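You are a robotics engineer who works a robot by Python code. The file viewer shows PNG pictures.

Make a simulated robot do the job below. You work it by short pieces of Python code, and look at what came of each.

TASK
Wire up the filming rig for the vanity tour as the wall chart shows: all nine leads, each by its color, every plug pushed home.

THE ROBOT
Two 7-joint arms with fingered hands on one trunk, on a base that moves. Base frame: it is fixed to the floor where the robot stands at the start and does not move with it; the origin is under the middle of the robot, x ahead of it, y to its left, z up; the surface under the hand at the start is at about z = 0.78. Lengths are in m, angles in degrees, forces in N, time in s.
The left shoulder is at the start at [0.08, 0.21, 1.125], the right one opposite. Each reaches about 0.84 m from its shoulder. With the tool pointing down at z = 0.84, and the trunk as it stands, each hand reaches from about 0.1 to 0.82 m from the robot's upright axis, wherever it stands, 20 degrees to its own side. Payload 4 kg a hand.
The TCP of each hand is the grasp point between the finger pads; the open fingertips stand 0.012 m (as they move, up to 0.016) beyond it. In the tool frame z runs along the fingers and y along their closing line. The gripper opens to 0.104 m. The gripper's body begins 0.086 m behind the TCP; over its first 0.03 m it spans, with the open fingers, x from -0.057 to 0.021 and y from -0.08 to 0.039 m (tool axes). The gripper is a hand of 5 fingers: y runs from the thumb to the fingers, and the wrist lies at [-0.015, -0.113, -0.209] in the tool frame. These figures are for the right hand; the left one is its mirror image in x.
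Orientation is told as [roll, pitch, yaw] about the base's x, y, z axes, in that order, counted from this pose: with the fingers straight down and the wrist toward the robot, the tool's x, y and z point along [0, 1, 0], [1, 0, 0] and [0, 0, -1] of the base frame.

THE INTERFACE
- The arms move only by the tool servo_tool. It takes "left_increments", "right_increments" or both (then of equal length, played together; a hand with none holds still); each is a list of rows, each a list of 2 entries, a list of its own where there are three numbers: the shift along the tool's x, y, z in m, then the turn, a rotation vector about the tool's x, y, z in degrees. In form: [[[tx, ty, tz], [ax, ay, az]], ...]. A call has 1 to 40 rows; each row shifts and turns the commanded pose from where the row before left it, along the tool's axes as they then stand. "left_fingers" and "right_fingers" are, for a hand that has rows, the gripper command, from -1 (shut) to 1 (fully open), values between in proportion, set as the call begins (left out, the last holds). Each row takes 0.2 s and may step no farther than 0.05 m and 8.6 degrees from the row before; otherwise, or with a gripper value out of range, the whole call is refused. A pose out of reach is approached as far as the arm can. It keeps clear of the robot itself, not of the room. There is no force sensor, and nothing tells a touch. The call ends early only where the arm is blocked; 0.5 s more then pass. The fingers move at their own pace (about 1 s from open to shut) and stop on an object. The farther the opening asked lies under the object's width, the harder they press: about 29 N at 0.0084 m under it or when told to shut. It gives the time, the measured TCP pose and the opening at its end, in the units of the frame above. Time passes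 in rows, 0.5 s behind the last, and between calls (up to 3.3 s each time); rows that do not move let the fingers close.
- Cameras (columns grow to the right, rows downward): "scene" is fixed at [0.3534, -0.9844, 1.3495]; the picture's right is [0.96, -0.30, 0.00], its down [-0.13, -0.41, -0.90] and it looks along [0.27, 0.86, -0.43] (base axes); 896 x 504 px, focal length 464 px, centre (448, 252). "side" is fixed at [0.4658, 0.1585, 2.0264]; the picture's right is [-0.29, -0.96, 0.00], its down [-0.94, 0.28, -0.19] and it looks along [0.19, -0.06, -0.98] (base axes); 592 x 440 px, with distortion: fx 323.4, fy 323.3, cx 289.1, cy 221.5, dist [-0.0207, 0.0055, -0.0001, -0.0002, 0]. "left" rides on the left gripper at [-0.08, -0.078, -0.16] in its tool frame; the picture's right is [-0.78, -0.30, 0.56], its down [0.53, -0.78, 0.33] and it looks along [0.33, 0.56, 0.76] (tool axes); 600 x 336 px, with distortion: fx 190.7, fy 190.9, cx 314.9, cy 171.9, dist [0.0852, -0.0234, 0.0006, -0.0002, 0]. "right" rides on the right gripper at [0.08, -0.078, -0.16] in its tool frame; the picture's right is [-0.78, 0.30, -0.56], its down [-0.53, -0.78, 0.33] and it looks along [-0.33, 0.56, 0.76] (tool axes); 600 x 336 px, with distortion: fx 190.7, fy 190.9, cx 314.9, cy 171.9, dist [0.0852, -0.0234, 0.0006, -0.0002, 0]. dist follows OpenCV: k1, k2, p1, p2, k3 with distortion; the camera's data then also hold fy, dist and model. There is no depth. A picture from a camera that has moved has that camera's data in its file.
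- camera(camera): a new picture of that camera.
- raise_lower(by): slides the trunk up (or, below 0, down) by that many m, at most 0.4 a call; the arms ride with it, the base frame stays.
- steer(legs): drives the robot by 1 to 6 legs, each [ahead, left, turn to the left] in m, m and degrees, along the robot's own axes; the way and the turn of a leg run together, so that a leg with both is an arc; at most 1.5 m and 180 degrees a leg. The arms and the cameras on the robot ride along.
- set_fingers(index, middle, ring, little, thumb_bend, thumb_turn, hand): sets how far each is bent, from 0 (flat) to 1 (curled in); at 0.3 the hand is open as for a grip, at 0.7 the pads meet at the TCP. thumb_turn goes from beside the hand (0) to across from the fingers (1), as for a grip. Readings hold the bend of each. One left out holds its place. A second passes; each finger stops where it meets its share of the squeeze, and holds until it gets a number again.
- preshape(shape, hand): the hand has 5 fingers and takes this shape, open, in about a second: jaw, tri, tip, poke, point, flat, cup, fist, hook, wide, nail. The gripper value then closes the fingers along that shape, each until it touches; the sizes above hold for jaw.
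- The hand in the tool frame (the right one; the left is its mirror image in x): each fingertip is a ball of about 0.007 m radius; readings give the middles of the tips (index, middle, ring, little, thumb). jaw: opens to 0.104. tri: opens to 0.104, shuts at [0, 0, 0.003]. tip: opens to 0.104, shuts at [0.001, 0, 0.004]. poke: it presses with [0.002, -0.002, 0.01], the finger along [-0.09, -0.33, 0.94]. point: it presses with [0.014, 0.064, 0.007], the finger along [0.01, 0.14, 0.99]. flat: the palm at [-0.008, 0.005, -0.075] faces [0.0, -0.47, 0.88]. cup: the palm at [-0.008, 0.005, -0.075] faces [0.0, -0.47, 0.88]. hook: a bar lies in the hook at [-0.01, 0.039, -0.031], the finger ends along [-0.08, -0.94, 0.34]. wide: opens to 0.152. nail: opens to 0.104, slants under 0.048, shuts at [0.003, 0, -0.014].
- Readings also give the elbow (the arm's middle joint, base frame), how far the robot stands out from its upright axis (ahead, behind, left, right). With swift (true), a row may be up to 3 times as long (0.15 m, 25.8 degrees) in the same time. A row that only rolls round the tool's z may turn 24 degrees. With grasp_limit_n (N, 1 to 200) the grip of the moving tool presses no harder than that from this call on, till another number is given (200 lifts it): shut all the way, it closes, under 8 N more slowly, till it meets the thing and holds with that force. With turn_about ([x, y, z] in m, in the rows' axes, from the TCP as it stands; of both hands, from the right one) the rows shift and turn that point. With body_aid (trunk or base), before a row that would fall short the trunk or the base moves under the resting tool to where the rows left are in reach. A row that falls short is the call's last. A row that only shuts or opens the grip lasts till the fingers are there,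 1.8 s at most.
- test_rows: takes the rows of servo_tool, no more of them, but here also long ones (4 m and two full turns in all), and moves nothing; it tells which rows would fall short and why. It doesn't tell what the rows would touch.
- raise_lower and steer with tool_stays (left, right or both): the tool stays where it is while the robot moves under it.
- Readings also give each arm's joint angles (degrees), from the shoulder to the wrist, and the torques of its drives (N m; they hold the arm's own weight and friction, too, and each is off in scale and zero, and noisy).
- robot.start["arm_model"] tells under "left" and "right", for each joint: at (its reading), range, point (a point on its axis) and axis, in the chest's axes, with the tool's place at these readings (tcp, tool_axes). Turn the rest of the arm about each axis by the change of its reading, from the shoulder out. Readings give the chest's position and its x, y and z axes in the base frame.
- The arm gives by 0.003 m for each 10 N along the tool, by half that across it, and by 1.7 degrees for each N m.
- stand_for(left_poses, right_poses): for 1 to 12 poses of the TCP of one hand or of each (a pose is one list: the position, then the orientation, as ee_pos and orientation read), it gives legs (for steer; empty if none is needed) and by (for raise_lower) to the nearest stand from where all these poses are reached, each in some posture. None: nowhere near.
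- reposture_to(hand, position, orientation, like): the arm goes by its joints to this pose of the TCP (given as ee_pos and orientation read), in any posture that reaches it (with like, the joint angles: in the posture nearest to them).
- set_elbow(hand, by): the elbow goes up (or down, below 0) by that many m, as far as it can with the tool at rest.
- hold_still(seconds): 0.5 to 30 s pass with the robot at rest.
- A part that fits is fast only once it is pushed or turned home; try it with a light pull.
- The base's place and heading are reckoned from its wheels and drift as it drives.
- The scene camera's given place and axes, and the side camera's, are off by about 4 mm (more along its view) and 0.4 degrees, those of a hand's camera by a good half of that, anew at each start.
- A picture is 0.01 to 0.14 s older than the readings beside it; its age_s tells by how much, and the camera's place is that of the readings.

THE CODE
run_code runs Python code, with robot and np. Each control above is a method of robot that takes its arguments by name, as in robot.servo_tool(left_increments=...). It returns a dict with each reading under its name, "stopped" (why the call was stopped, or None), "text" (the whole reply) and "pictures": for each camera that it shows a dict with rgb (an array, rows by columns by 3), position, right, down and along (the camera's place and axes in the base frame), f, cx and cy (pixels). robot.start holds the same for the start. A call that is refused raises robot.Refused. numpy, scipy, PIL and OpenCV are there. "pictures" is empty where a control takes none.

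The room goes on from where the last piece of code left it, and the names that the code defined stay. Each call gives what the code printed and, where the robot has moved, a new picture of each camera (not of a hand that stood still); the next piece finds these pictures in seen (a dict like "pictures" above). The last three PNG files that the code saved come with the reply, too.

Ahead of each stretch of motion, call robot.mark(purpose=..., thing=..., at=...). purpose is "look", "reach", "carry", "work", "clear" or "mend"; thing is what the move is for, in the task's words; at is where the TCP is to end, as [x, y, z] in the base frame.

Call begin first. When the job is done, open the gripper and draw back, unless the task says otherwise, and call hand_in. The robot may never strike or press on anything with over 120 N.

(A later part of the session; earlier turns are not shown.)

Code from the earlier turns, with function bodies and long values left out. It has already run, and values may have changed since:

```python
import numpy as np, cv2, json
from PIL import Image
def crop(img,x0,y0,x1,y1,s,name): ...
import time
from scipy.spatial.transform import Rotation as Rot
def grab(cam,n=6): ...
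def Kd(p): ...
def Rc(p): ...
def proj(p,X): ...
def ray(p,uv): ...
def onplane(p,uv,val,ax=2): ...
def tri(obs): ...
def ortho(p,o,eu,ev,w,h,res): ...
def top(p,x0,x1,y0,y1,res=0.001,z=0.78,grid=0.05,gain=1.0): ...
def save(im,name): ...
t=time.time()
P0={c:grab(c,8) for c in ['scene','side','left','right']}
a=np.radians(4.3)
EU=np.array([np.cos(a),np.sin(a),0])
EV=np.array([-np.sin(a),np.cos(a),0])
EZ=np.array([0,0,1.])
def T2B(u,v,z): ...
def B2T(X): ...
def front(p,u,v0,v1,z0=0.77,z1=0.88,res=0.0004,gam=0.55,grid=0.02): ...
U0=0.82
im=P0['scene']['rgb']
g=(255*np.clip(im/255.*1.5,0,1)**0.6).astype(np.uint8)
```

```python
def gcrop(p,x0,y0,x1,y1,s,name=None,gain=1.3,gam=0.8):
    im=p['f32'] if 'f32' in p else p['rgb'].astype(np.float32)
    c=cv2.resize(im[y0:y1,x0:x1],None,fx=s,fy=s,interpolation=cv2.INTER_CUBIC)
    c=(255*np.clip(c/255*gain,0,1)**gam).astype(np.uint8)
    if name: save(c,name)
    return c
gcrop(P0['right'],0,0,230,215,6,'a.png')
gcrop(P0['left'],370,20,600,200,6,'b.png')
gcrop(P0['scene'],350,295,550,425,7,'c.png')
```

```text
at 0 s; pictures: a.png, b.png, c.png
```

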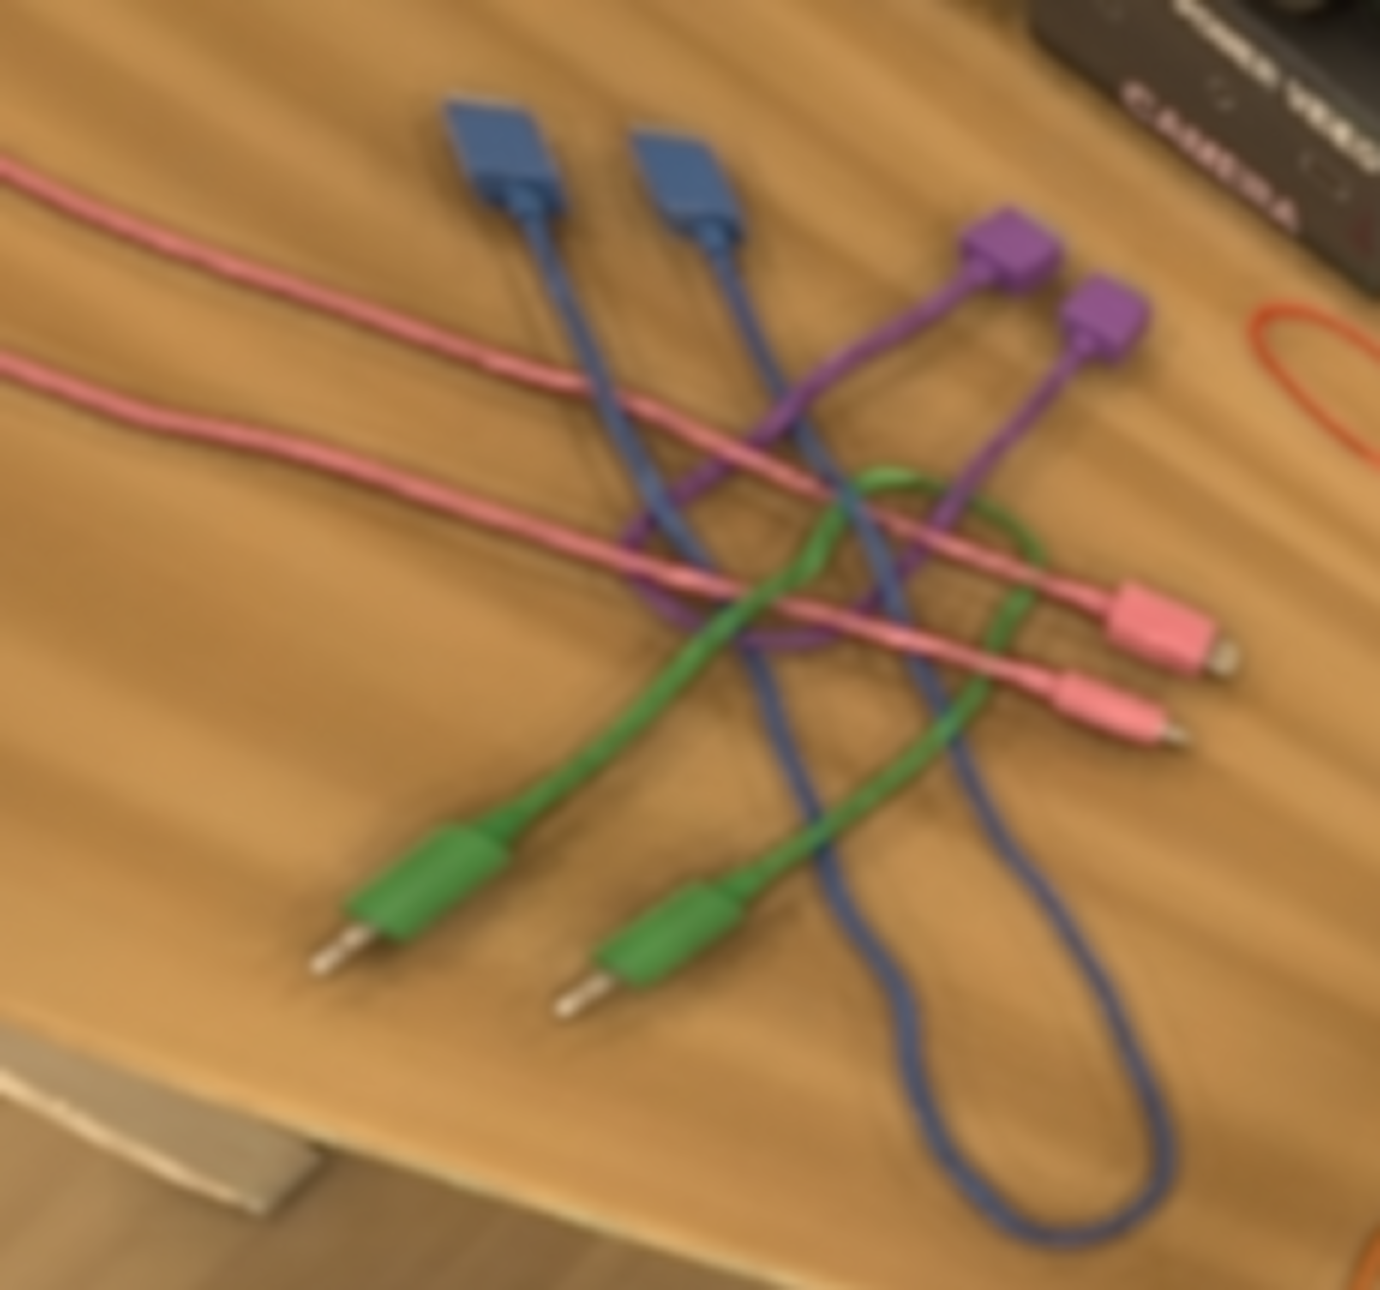

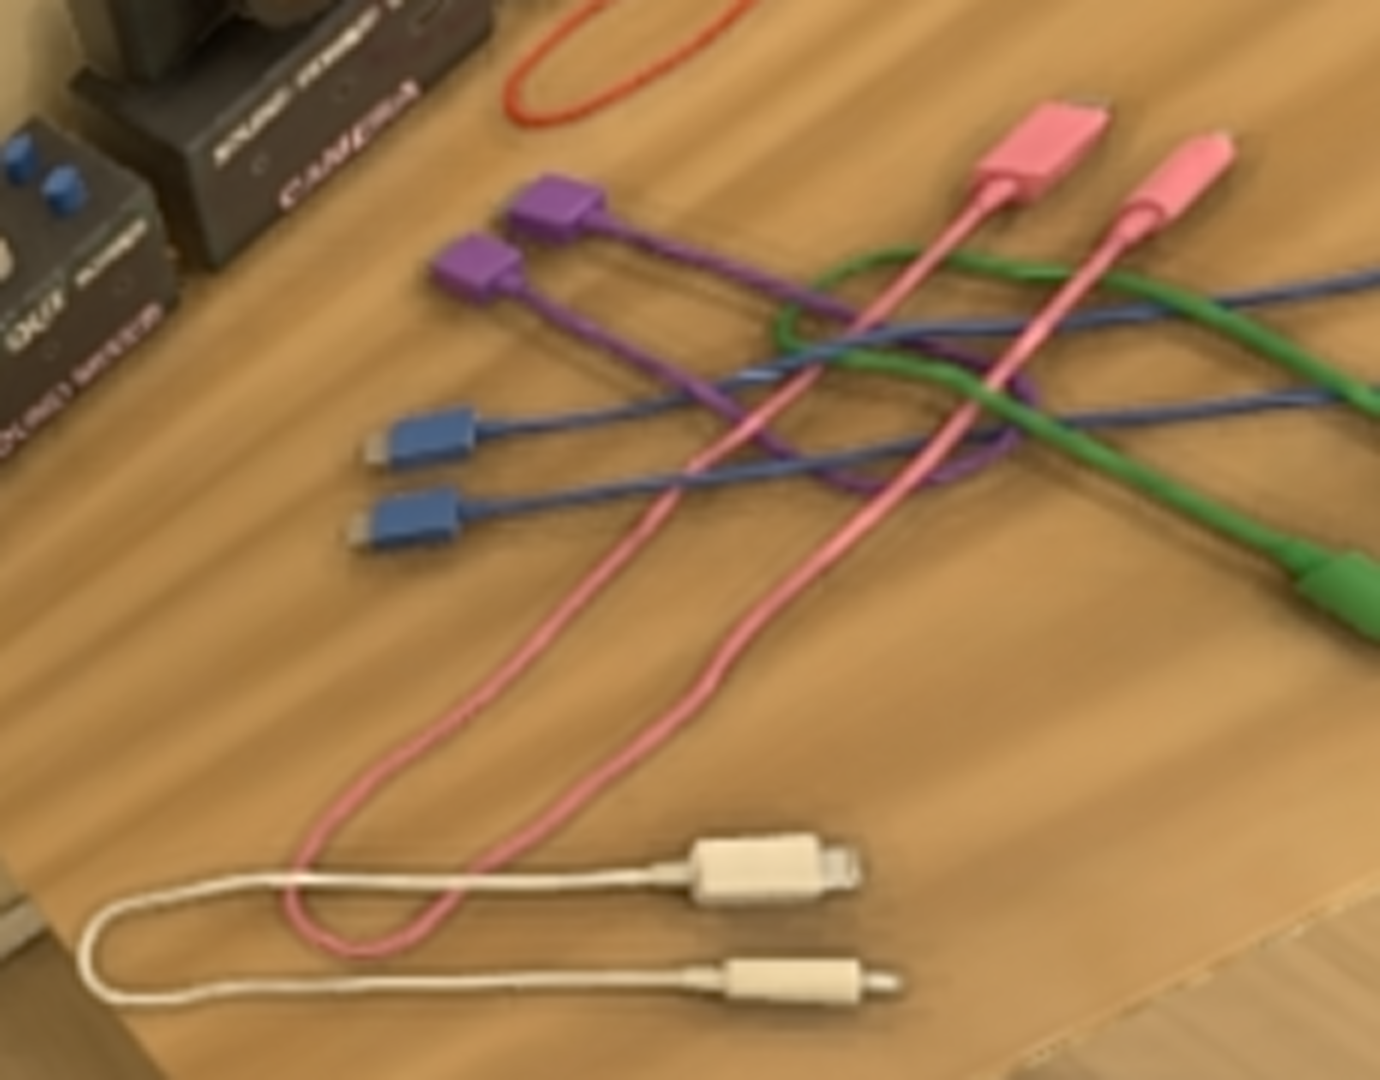

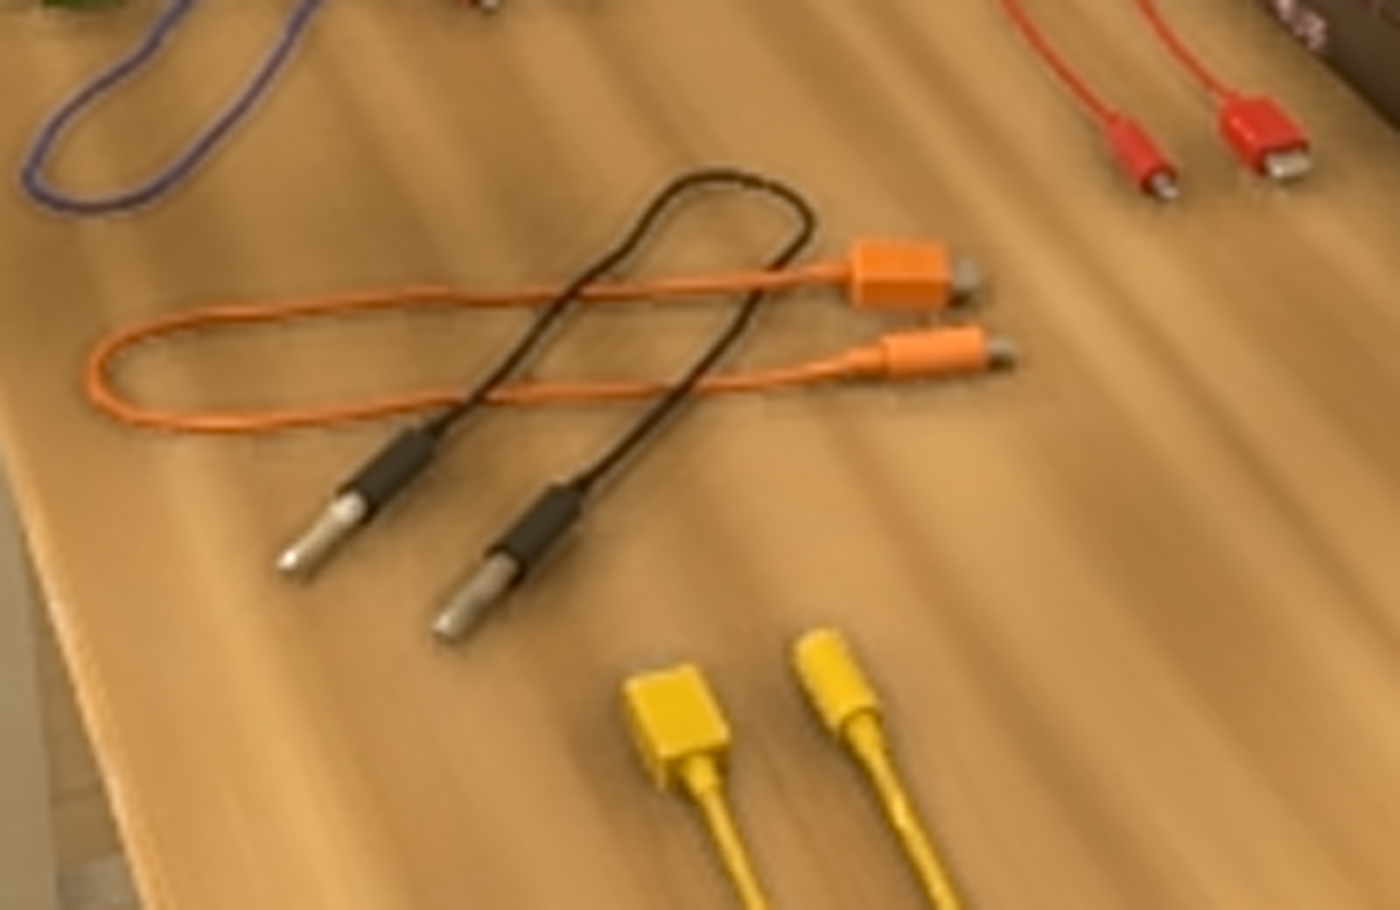

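```python
R0=np.array([[0,1,0],[1,0,0],[0,0,-1.]]).T
def ori2R(o): return Rot.from_euler('xyz',o,degrees=True).as_matrix()@R0
def R2ori(R): return Rot.from_matrix(R@R0.T).as_euler('xyz',degrees=True)
def Rz(d): return Rot.from_euler('z',d,degrees=True).as_matrix()
def Ry(d): return Rot.from_euler('y',d,degrees=True).as_matrix()
def Rx(d): return Rot.from_euler('x',d,degrees=True).as_matrix()
def gripR(hand,dirdeg,tilt,roll=0):
    # index side toward dirdeg, fingers tilted forward by tilt
    base=Rz(-90)@R0 if hand=='right' else Rz(90)@R0
    return Rz(dirdeg)@Rx(roll)@Ry(-tilt)@base
AM=robot.start['arm_model']
def fk(hand,q,full=False):
    m=AM[hand]; R=np.eye(3); t=np.zeros(3); pts=[];axs=[]
    for i in range(7):
        ax=np.array(m['axis'][i]); ax=ax/np.linalg.norm(ax); p=np.array(m['point'][i])
        pts.append(R@p+t); axs.append(R@ax)
        Ri=Rot.from_rotvec(ax*np.radians(q[i]-m['at'][i])).as_matrix()
        t=t+R@(p-Ri@p); R=R@Ri
    P=R@np.array(m['tcp'])+t; Rt=R@np.array(m['tool_axes']).T
    return (P,Rt,np.array(pts),np.array(axs)) if full else (P,Rt)
def ik(hand,P,R,q0,it=60):
    q=np.array(q0,float); rg=np.array(AM[hand]['range']); lo=rg[:,0]+3; hi=rg[:,1]-3
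    for _ in range(it):
        p,Rt,pts,axs=fk(hand,q,True)
        e=np.r_[P-p,0.3*Rot.from_matrix(R@Rt.T).as_rotvec()]
        if np.linalg.norm(e)<3e-4: break
        J=np.vstack([np.cross(axs,p-pts).T,0.3*axs.T])
        for k in range(3):
            dq=J.T@np.linalg.solve(J@J.T+1e-4*np.eye(6),e)
            bad=((q<=lo+1e-6)&(dq<0))|((q>=hi-1e-6)&(dq>0))
            if not bad.any(): break
            J=J.copy(); J[:,bad]=0
        s=min(1,0.35/max(np.abs(dq).max(),1e-9)); q=np.clip(q+np.degrees(dq)*s,lo,hi)
    return q,np.linalg.norm(e)
for h in ['left','right']:
    P,Rt,pts,axs=fk(h,AM[h]['at'],True); print(h,P,np.round(Rt.T@(pts[5]-P),4),np.round(Rt.T@axs[6],3))
# body points from the fixed cameras
for uv in [(80,190),(150,165),(130,330),(175,440),(0,200)]:
    print(uv,np.round(onplane(P0['scene'],[uv],-0.07,1),3))
gcrop(P0['scene'],0,0,400,504,2.2,'a.png',gain=1.8,gam=0.7)
gcrop(P0['side'],230,280,560,440,4,'b.png',gain=1.8,gam=0.7)
```

```text
left [ 0.3855  0.4127 -0.0069] [ 0.015  -0.1135 -0.2092] [ 0.    -0.602 -0.799]
right [ 0.4123 -0.2403 -0.0813] [-0.0151 -0.1135 -0.2092] [-0.     0.602  0.799]
(80, 190) [[-0.022 -0.07   1.108]]
(150, 165) [[ 0.093 -0.07   1.142]]
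(130, 330) [[-0.021 -0.07   0.82 ]]
(175, 440) [[-0.008 -0.07   0.52 ]]
(0, 200) [[-0.137 -0.07   1.101]]
at 0 s; pictures: a.png, b.png
```

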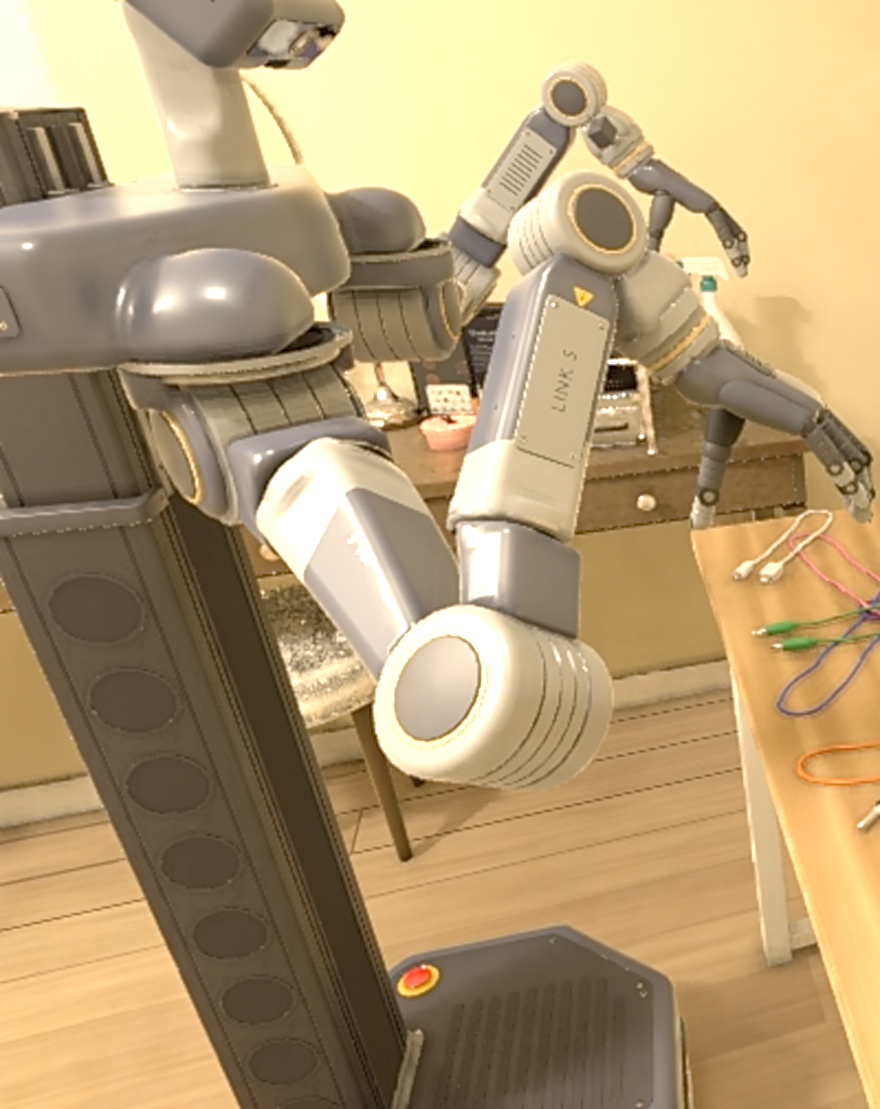

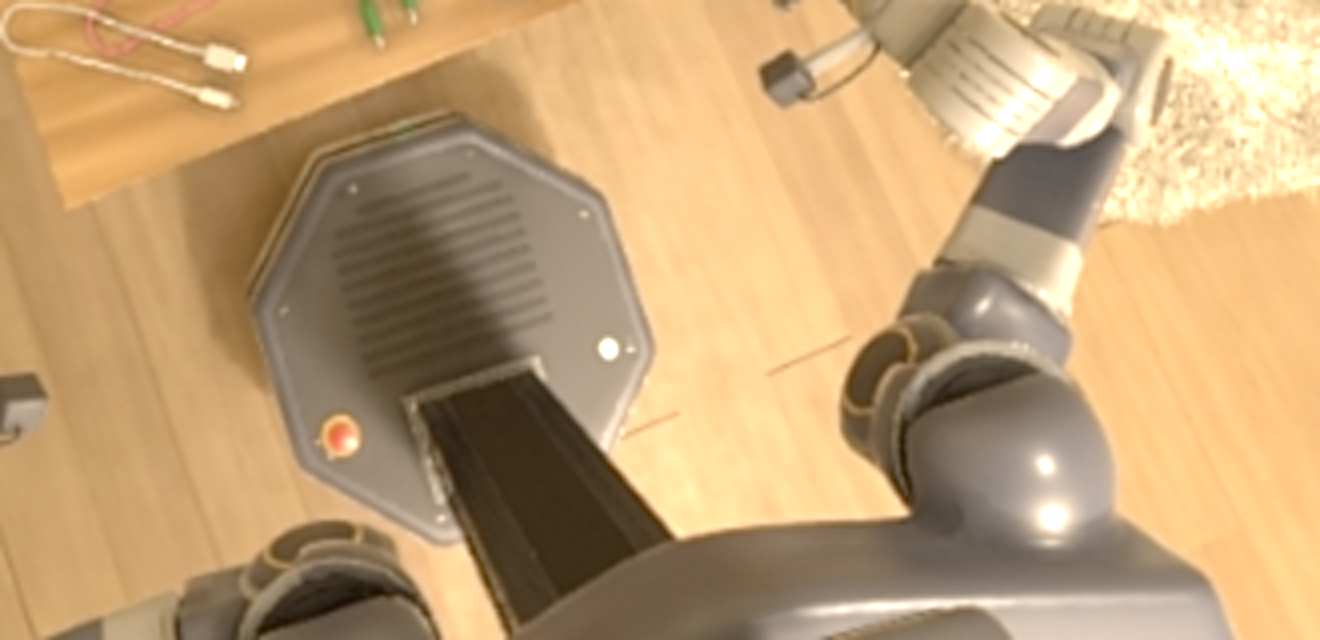

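```python
SOCK={'mic':0.286,'mixMIC':0.211,'mixOUT':0.171,'mixPOW':0.131,'camSND':0.062,'camPOW':0.022,'camVID':-0.018,'A':-0.096,'B':-0.136,'C':-0.176,'D':-0.216,'E':-0.256,'ring':-0.349,'recPOW':-0.44,'recIN':-0.48,'recOUT':-0.52,'monIN':-0.63,'monPOW':-0.69}
PL={'redU':(0.792,-0.203,-90),'redB':(0.75,-0.203,-90),'orU':(0.657,-0.243,-10),'orB':(0.652,-0.282,-10),'yeU':(0.537,-0.405,90),'yeB':(0.578,-0.405,90),'bk1':(0.49,-0.28,-135),'bk2':(0.52,-0.32,-135),'gr1':(0.43,0.04,180),'gr2':(0.445,0.0,180),'pu1':(0.712,0.095,4),'pu2':(0.715,0.062,4),'bl1':(0.625,0.177,50),'bl2':(0.652,0.15,50),'piU':(0.61,-0.022,-75),'piB':(0.572,-0.028,-75),'whU':(0.44,0.183,-122),'whB':(0.405,0.198,-122)}
rng=np.random.default_rng(0)
def feas(hand,P,R,ch,yaw=4.3,n=8,ret=False):
    Pc=Rz(-yaw)@(np.array(P)-ch); Rc_=Rz(-yaw)@R
    rg=np.array(AM[hand]['range']); best=None
    for k in range(n):
        q0=np.array(AM[hand]['at']) if k==0 else np.clip(np.array(AM[hand]['at'])+rng.normal(0,50,7),rg[:,0],rg[:,1])
        q,e=ik(hand,Pc,Rc_,q0,40)
        if e<1e-3:
            el=fk(hand,q,True)[2][3]+ch
            if el[2]>0.92: return q if ret else True
    return None if ret else False
t=time.time()
for ub,vb,zc in [(0.22,-0.10,1.125),(0.25,-0.12,1.2)]:
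    ch=T2B(ub,vb,zc); print(ub,vb,zc)
    for h in ['left','right']:
        print(h,'ins',[k for k,v in SOCK.items() if feas(h,T2B(0.805,v,0.818),gripR(h,4.3,22),ch,n=4)])
        print(h,'pick',[k for k,v in PL.items() if feas(h,[v[0],v[1],0.79],gripR(h,v[2],22),ch,n=6)])
print(time.time()-t)
```

```text
0.22 -0.1 1.125
left ins ['mic', 'mixMIC', 'mixOUT', 'mixPOW', 'camSND', 'camPOW', 'camVID', 'A', 'B', 'C']
left pick ['redU', 'redB', 'orU', 'orB', 'bk1', 'bk2', 'gr1', 'gr2', 'pu1', 'bl1', 'bl2', 'piU', 'piB', 'whU']
right ins ['camVID', 'A', 'B', 'C', 'D', 'E', 'ring', 'recIN', 'recOUT', 'monIN', 'monPOW']
right pick ['redB', 'orU', 'orB', 'yeB', 'bk1', 'bk2', 'gr1', 'gr2', 'pu1', 'pu2', 'bl1', 'bl2', 'piB', 'whU', 'whB']
0.25 -0.12 1.2
left ins ['mic', 'mixMIC', 'mixOUT', 'mixPOW', 'camSND', 'camPOW', 'camVID', 'A', 'B', 'C']
left pick ['redU', 'redB', 'orU', 'orB', 'bk1', 'bk2', 'gr1', 'gr2', 'pu1', 'pu2', 'bl1', 'bl2', 'piU', 'piB']
right ins ['A', 'B', 'C', 'D', 'E', 'ring', 'recPOW', 'recIN', 'recOUT', 'monIN', 'monPOW']
right pick ['redB', 'orU', 'orB', 'bk1', 'bk2', 'gr1', 'gr2', 'pu2', 'bl1', 'bl2', 'piU', 'piB']
6.477627277374268
at 0 s; pictures: none, as the robot has not moved
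```

```python
def show(r,h=None):
    keys=['clock','stopped']+[k for k in r if (h is None and k.startswith(('left_','right_'))) or (h and k.startswith(h+'_'))]+['robot x, y, heading','chest position']
    for k in keys:
        if k in r: print(k,':',np.round(r[k],4).tolist() if isinstance(r[k],(list,np.ndarray)) else r[k])
robot.mark(purpose='reach',thing='orange lead, flat plug',at=[0.64,-0.32,1.04])
r=robot.steer(legs=[[0.222,-0.083,0]])
r=robot.preshape(shape='tip',hand='right')
print(r['text']); LAST=r
```

```text
clock: 3.3
left_ee_pos: [0.612, 0.332, 1.1171]
left_orientation: [-0.1, 0.1, -0.1]
left_width: 0.1033
left_shape: jaw
left_bend: [0.3, 0.3, 0.3, 0.3, 0.3, 0.97]
left_fingertips: [[-0.0065, 0.0581, 0.0031], [0.0108, 0.0592, 0.0039], [0.0278, 0.0599, -0.0003], [0.0429, 0.0568, -0.0193], [-0.0002, -0.0585, 0.0027]]
left_joint angles: [86.3, 89.3, -41.3, 100.0, 89.3, -102.1, 12.3]
left_joint torques: [0.16, 11.86, 3.57, -1.06, -0.21, 0.88, 0.15]
left_elbow: [0.3096, 0.428, 1.1082]
right_ee_pos: [0.6381, -0.3226, 1.0417]
right_orientation: [0.0, 0.0, -0.1]
right_width: 0.0977
right_shape: tip
right_bend: [0.31, 0.9, 0.92, 0.92, 0.33, 0.97]
right_fingertips: [[-0.0002, 0.0579, 0.0026], [-0.0089, -0.0043, -0.043], [-0.0258, -0.0081, -0.0486], [-0.0365, -0.0103, -0.0551], [-0.0002, -0.0588, 0.0021]]
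right_joint angles: [54.3, 75.0, -42.8, 121.4, 65.2, -115.3, 42.9]
right_joint torques: [-0.39, 10.62, 3.49, -0.77, -0.5, 0.61, 0.1]
right_elbow: [0.454, -0.5318, 1.0345]
trunk travel left (down, up): [-0.5, 0.34]
robot x, y, heading: [0.2233, -0.083, -0.2]
stands out: [0.483, 0.27, 0.567, 0.527]
chest position: [0.2234, -0.0809, 1.1263]
chest axes: [[1.0, -0.0015, -0.0019], [0.0015, 1.0, -0.0004], [0.0019, 0.0004, 1.0]]
at 3 s; pictures: scene, right, left, side
```

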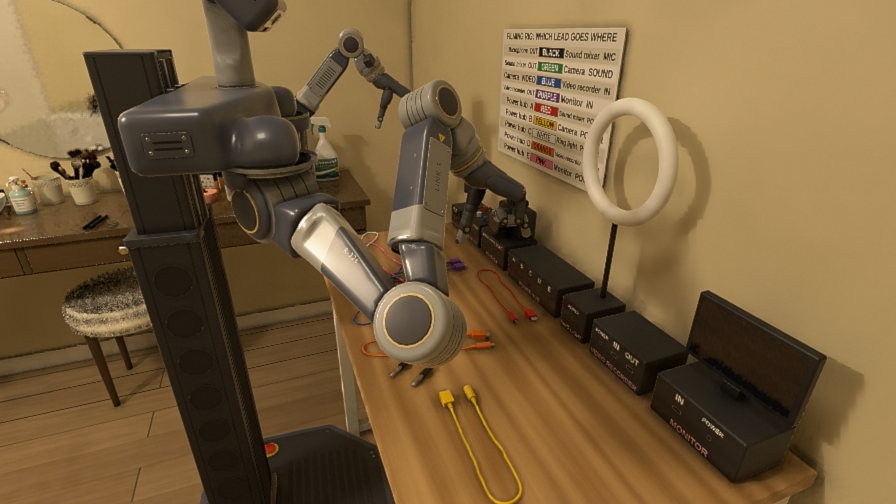

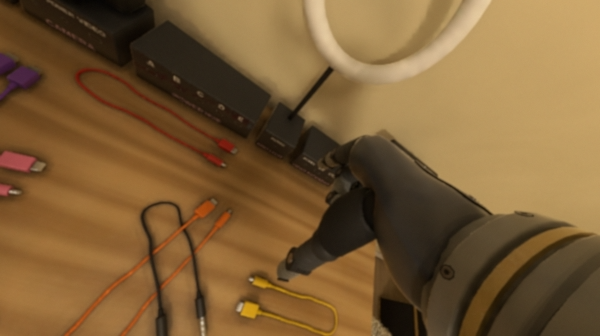

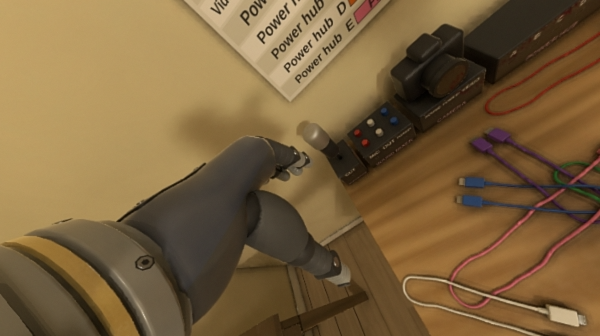

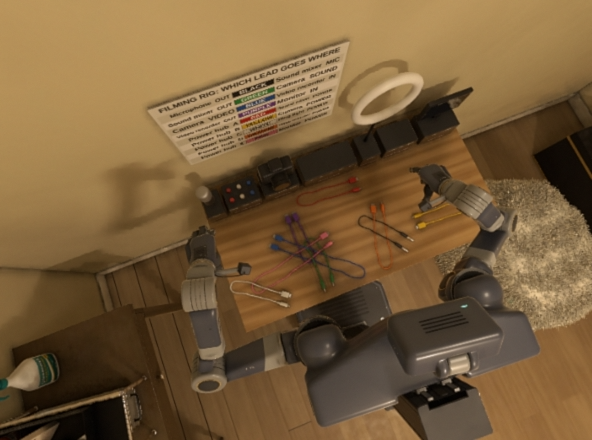

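```python
P1={c:grab(c,8) for c in ['scene','side','left','right']}
print({k:(v if not hasattr(v,'tolist') else v.tolist()) for k,v in LAST.items() if k.startswith('right') })
for c in ['left','right']:
    p=P1[c]; R=ori2R(LAST[c+'_orientation']); print(c,p['position'],R.T@(p['position']-LAST[c+'_ee_pos']),np.round(Rc(p)@R,4))
    p=P0[c]; R=ori2R(robot.start[c+'_orientation']); print(c,p['position'],R.T@(p['position']-robot.start[c+'_ee_pos']),np.round(Rc(p)@R,4))
gcrop(P1['scene'],430,140,560,260,9,'a.png',gain=2.2,gam=0.65)
gcrop(P1['right'],240,110,440,300,6,'b.png',gain=2.2,gam=0.65)
save(np.vstack([top(P1[c],0.5,0.9,-0.55,0.4,0.0007,z=0.786,gain=1.3) for c in ['right','left']]),'c.png')
```

```text
{'right_ee_pos': [0.6381, -0.3226, 1.0417], 'right_orientation': [0.0, 0.0, -0.1], 'right_width': 0.0977, 'right_shape': 'tip', 'right_bend': [0.31, 0.9, 0.92, 0.92, 0.33, 0.97], 'right_fingertips': [[-0.0002, 0.0579, 0.0026], [-0.0089, -0.0043, -0.043], [-0.0258, -0.0081, -0.0486], [-0.0365, -0.0103, -0.0551], [-0.0002, -0.0588, 0.0021]], 'right_joint angles': [54.3, 75.0, -42.8, 121.4, 65.2, -115.3, 42.9], 'right_joint torques': [-0.39, 10.62, 3.49, -0.77, -0.5, 0.61, 0.1], 'right_elbow': [0.454, -0.5318, 1.0345]}
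left [0.5346 0.2509 1.2753] [-0.08151072 -0.07753433 -0.1579229 ] [[-0.7755 -0.2955  0.5579]
 [ 0.535  -0.7767  0.3324]
 [ 0.3351  0.5563  0.7603]]
left [0.3123 0.3343 1.2753] [-0.0786     -0.07727617 -0.15816537] [[-0.7765 -0.2962  0.5561]
 [ 0.5351 -0.7759  0.334 ]
 [ 0.3326  0.5569  0.7609]]
right [ 0.5592 -0.2403  1.2027] [ 0.08216217 -0.07904352 -0.161     ] [[-0.7764  0.2968 -0.5561]
 [-0.5347 -0.7773  0.3316]
 [-0.3339  0.5548  0.7621]]
right [ 0.336  -0.1589  1.2029] [ 0.0809     -0.07951888 -0.16113903] [[-0.7765  0.2973 -0.5555]
 [-0.5348 -0.7773  0.3315]
 [-0.3332  0.5545  0.7626]]
at 10 s; pictures: a.png, b.png, c.png
```

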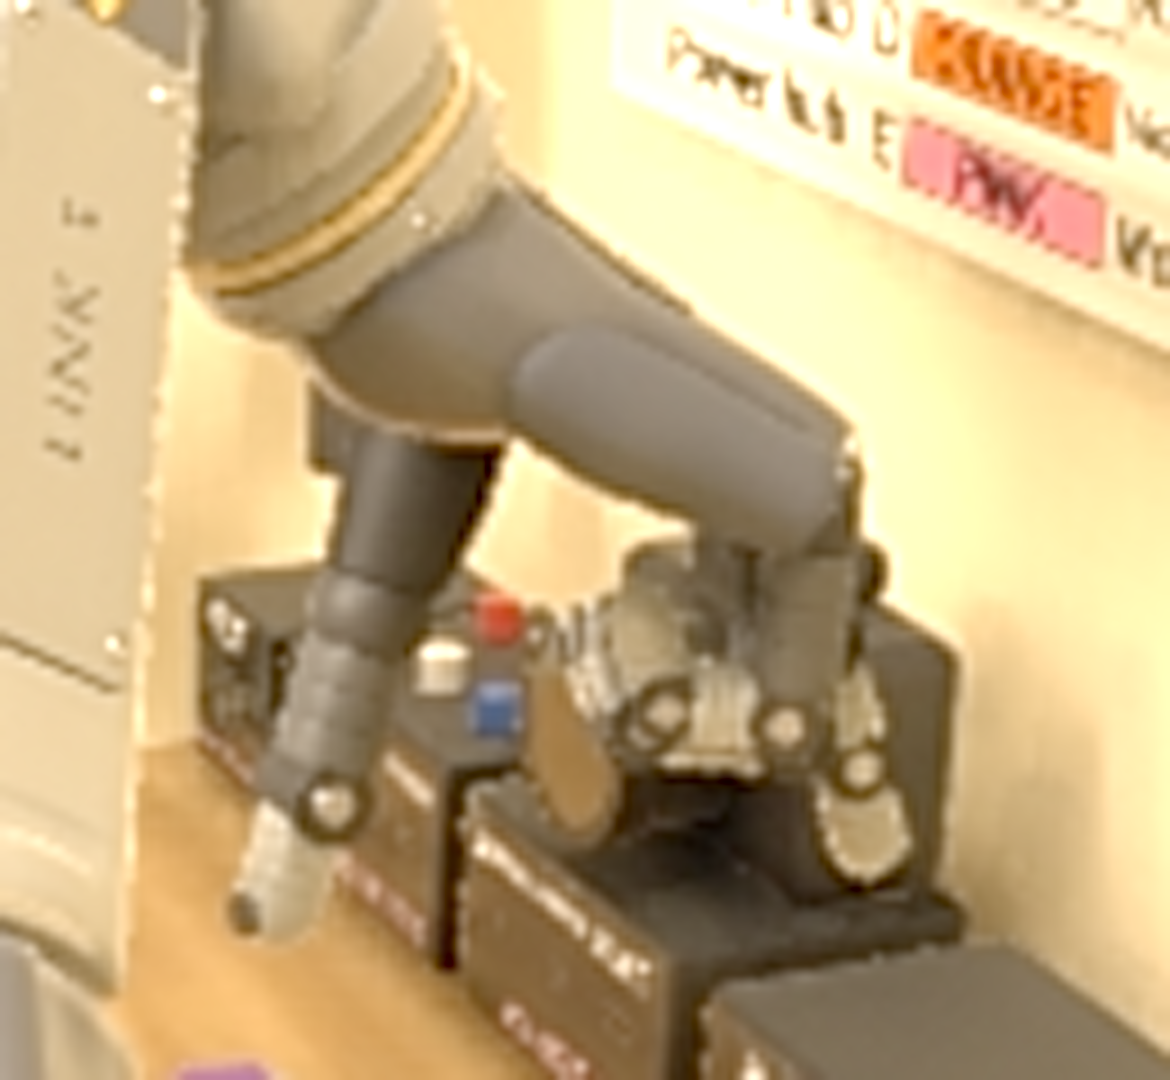

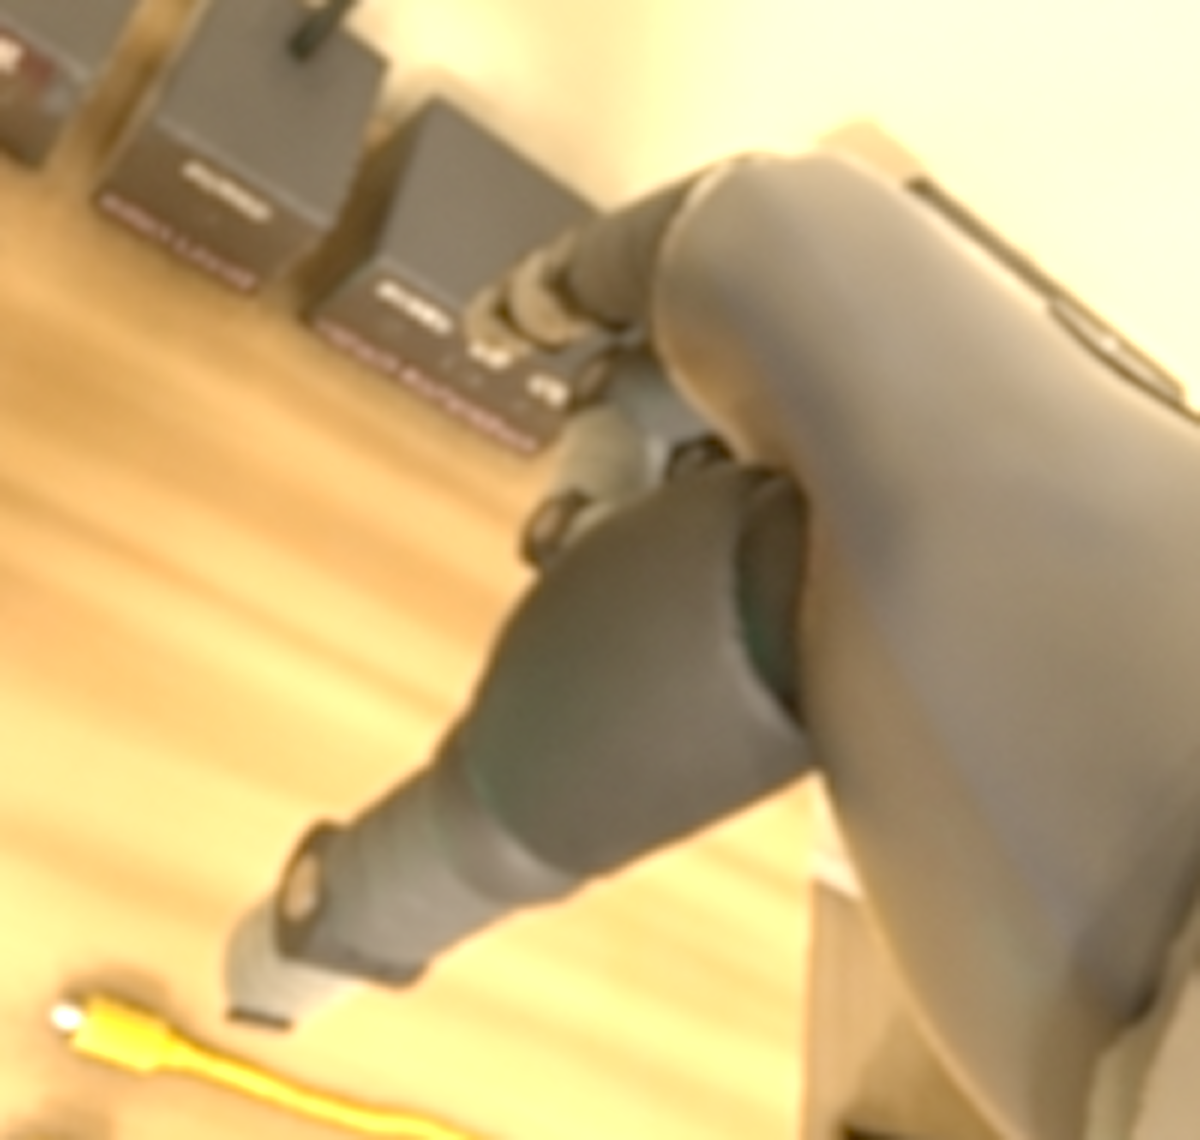

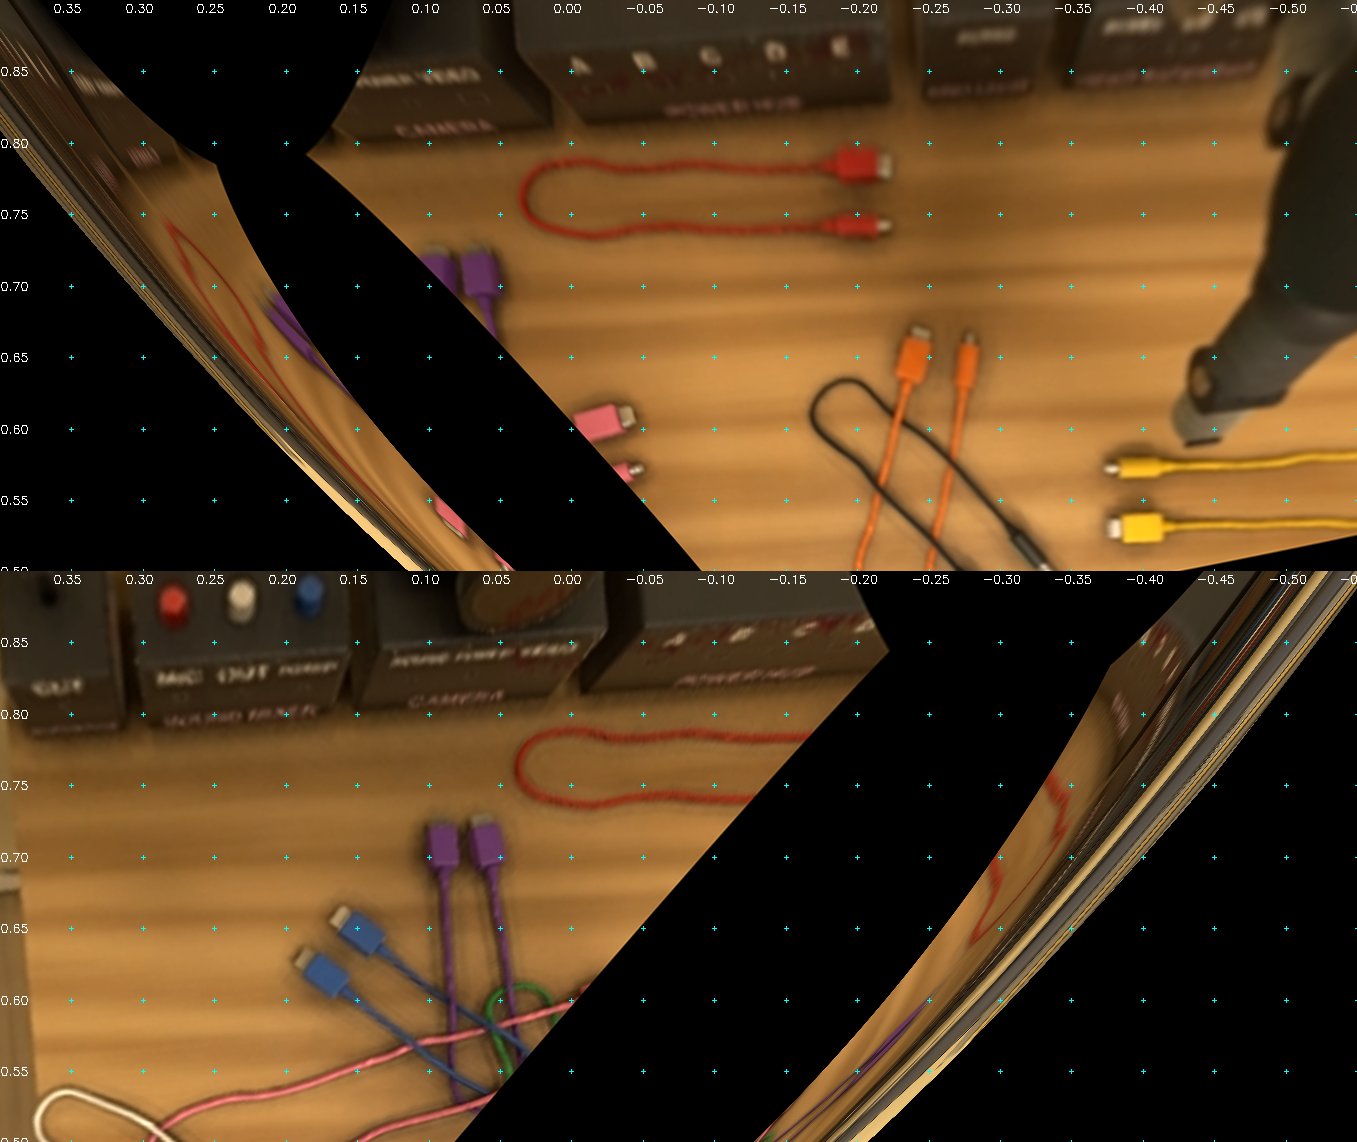

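```python
from scipy.spatial.transform import Slerp
from scipy.interpolate import CubicSpline, PchipInterpolator
CMD={'right':[np.array([0.6385,-0.3228,1.0418]),ori2R([0,0,-0.1])],'left':[np.array([0.6125,0.331,1.117]),ori2R([0,0.1,-0.1])]}
LOG=[]
def path(hand,wps,step=0.04,ang=7.5,nmin=1,n=None,start=None):
    """smooth path through way points [(P,R),...]; returns list of poses"""
    P0_,R0_=start or CMD[hand]
    Ps=[np.array(P0_)]+[np.array(w[0],float) for w in wps]; Rs=[R0_]+[w[1] for w in wps]
    d=[max(np.linalg.norm(Ps[i+1]-Ps[i])/step,np.degrees(Rot.from_matrix(Rs[i].T@Rs[i+1]).magnitude())/ang,1e-3) for i in range(len(wps))]
    s=np.r_[0,np.cumsum(d)]
    fP=PchipInterpolator(s,np.array(Ps)) if len(wps)>1 else (lambda x: np.array([np.interp(x,s,np.array(Ps)[:,k]) for k in range(3)]).T)
    fR=Slerp(s,Rot.from_matrix(np.array(Rs)))
    N=n or max(nmin,int(np.ceil(s[-1]+ (1.2 if s[-1]>1.5 else 0))))
    while True:
        w=np.ones(N)
        if N>=3: w[0]=0.55; w[-1]=0.45
        if N>=7: w[-2]=0.8
        x=np.clip(np.cumsum(w)/w.sum()*s[-1],0,s[-1])
        out=list(zip(fP(x),fR(x).as_matrix())); rows=torows((P0_,R0_),out)
        if max(np.linalg.norm(r[0]) for r in rows)<0.0495 and max(np.linalg.norm(r[1]) for r in rows)<8.5: return out
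        N+=1
def torows(start,poses):
    P,R=start; rows=[]
    for Pn,Rn in poses:
        rows.append([(R.T@(Pn-P)).tolist(),np.degrees(Rot.from_matrix(R.T@Rn).as_rotvec()).tolist()]); P,R=Pn,Rn
    return rows
def wid(w): return float(np.clip(2*w/0.104-1,-1,1))
def test(hand,poses):
    r=robot.test_rows(**{hand+'_increments':torows(CMD[hand],poses)}); return r['text']
def report(r,h):
    P=np.array(r[h+'_ee_pos']); R=ori2R(r[h+'_orientation'])
    print(h,'t',r['clock'],'stop',r['stopped'],'pos',P,'err mm',np.round((P-CMD[h][0])*1000,1),'rot err',np.round(np.degrees(Rot.from_matrix(R@CMD[h][1].T).as_rotvec()),2),'w',r[h+'_width'])
    print('   q',r[h+'_joint angles'],'elbow',r[h+'_elbow'],'chest',r['chest position'],'tips',r[h+'_fingertips'][0],r[h+'_fingertips'][4])
def run(moves,fingers={},quiet=False,**kw):
    """moves: {hand: poses}"""
    global LAST
    N=max(len(p) for p in moves.values()); args={}
    for h,ps in moves.items():
        ps=list(ps)+[ps[-1]]*(N-len(ps)); args[h+'_increments']=torows(CMD[h],ps)
        if h in fingers: args[h+'_fingers']=fingers[h]
    r=robot.servo_tool(**args,**kw)
    for h,ps in moves.items(): CMD[h]=[np.array(ps[-1][0]),np.array(ps[-1][1])]
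    LAST=r; LOG.append(({h:[CMD[h][0].copy(),CMD[h][1].copy()] for h in CMD},{k:v for k,v in r.items() if k!='pictures'}))
    if not quiet:
        for h in moves: report(r,h)
    if r['stopped']: print('STOPPED',r['stopped'])
    return r
Rg=gripR('right',-10,30)
pre=np.array([0.645,-0.239,0.84])
ps=path('right',[(pre,Rg)])
print(len(ps),test('right',ps))
print(test('right',ps+path('right',[([0.80,-0.155,0.82],gripR('right',4.3,30))],start=ps[-1])))
```

```text
15 right hand would fall short: row 11, 12, 13, 14, 15 (row 11: joint 6, 7 at its end (1 is at the shoulder); short by 0.004 m and 2.0 degrees; another posture of the arm reaches the last pose; with body_aid the robot looks for a place from which the rows are in reach)
right fingertips at the last pose, as now bent (base frame): [[0.634, -0.296, 0.839], [0.613, -0.23, 0.877], [0.596, -0.224, 0.876], [0.583, -0.22, 0.876], [0.654, -0.18, 0.839]]
right hand would fall short: row 11, 12, 13, 14, 15 (row 11: joint 6, 7 at its end (1 is at the shoulder); short by 0.004 m and 2.0 degrees; another posture of the arm reaches the last pose; with body_aid the robot looks for a place from which the rows are in reach)
right fingertips at the last pose, as now bent (base frame): [[0.803, -0.212, 0.819], [0.766, -0.153, 0.857], [0.748, -0.151, 0.856], [0.736, -0.151, 0.856], [0.794, -0.095, 0.819]]
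at 12 s; pictures: scene, side
```

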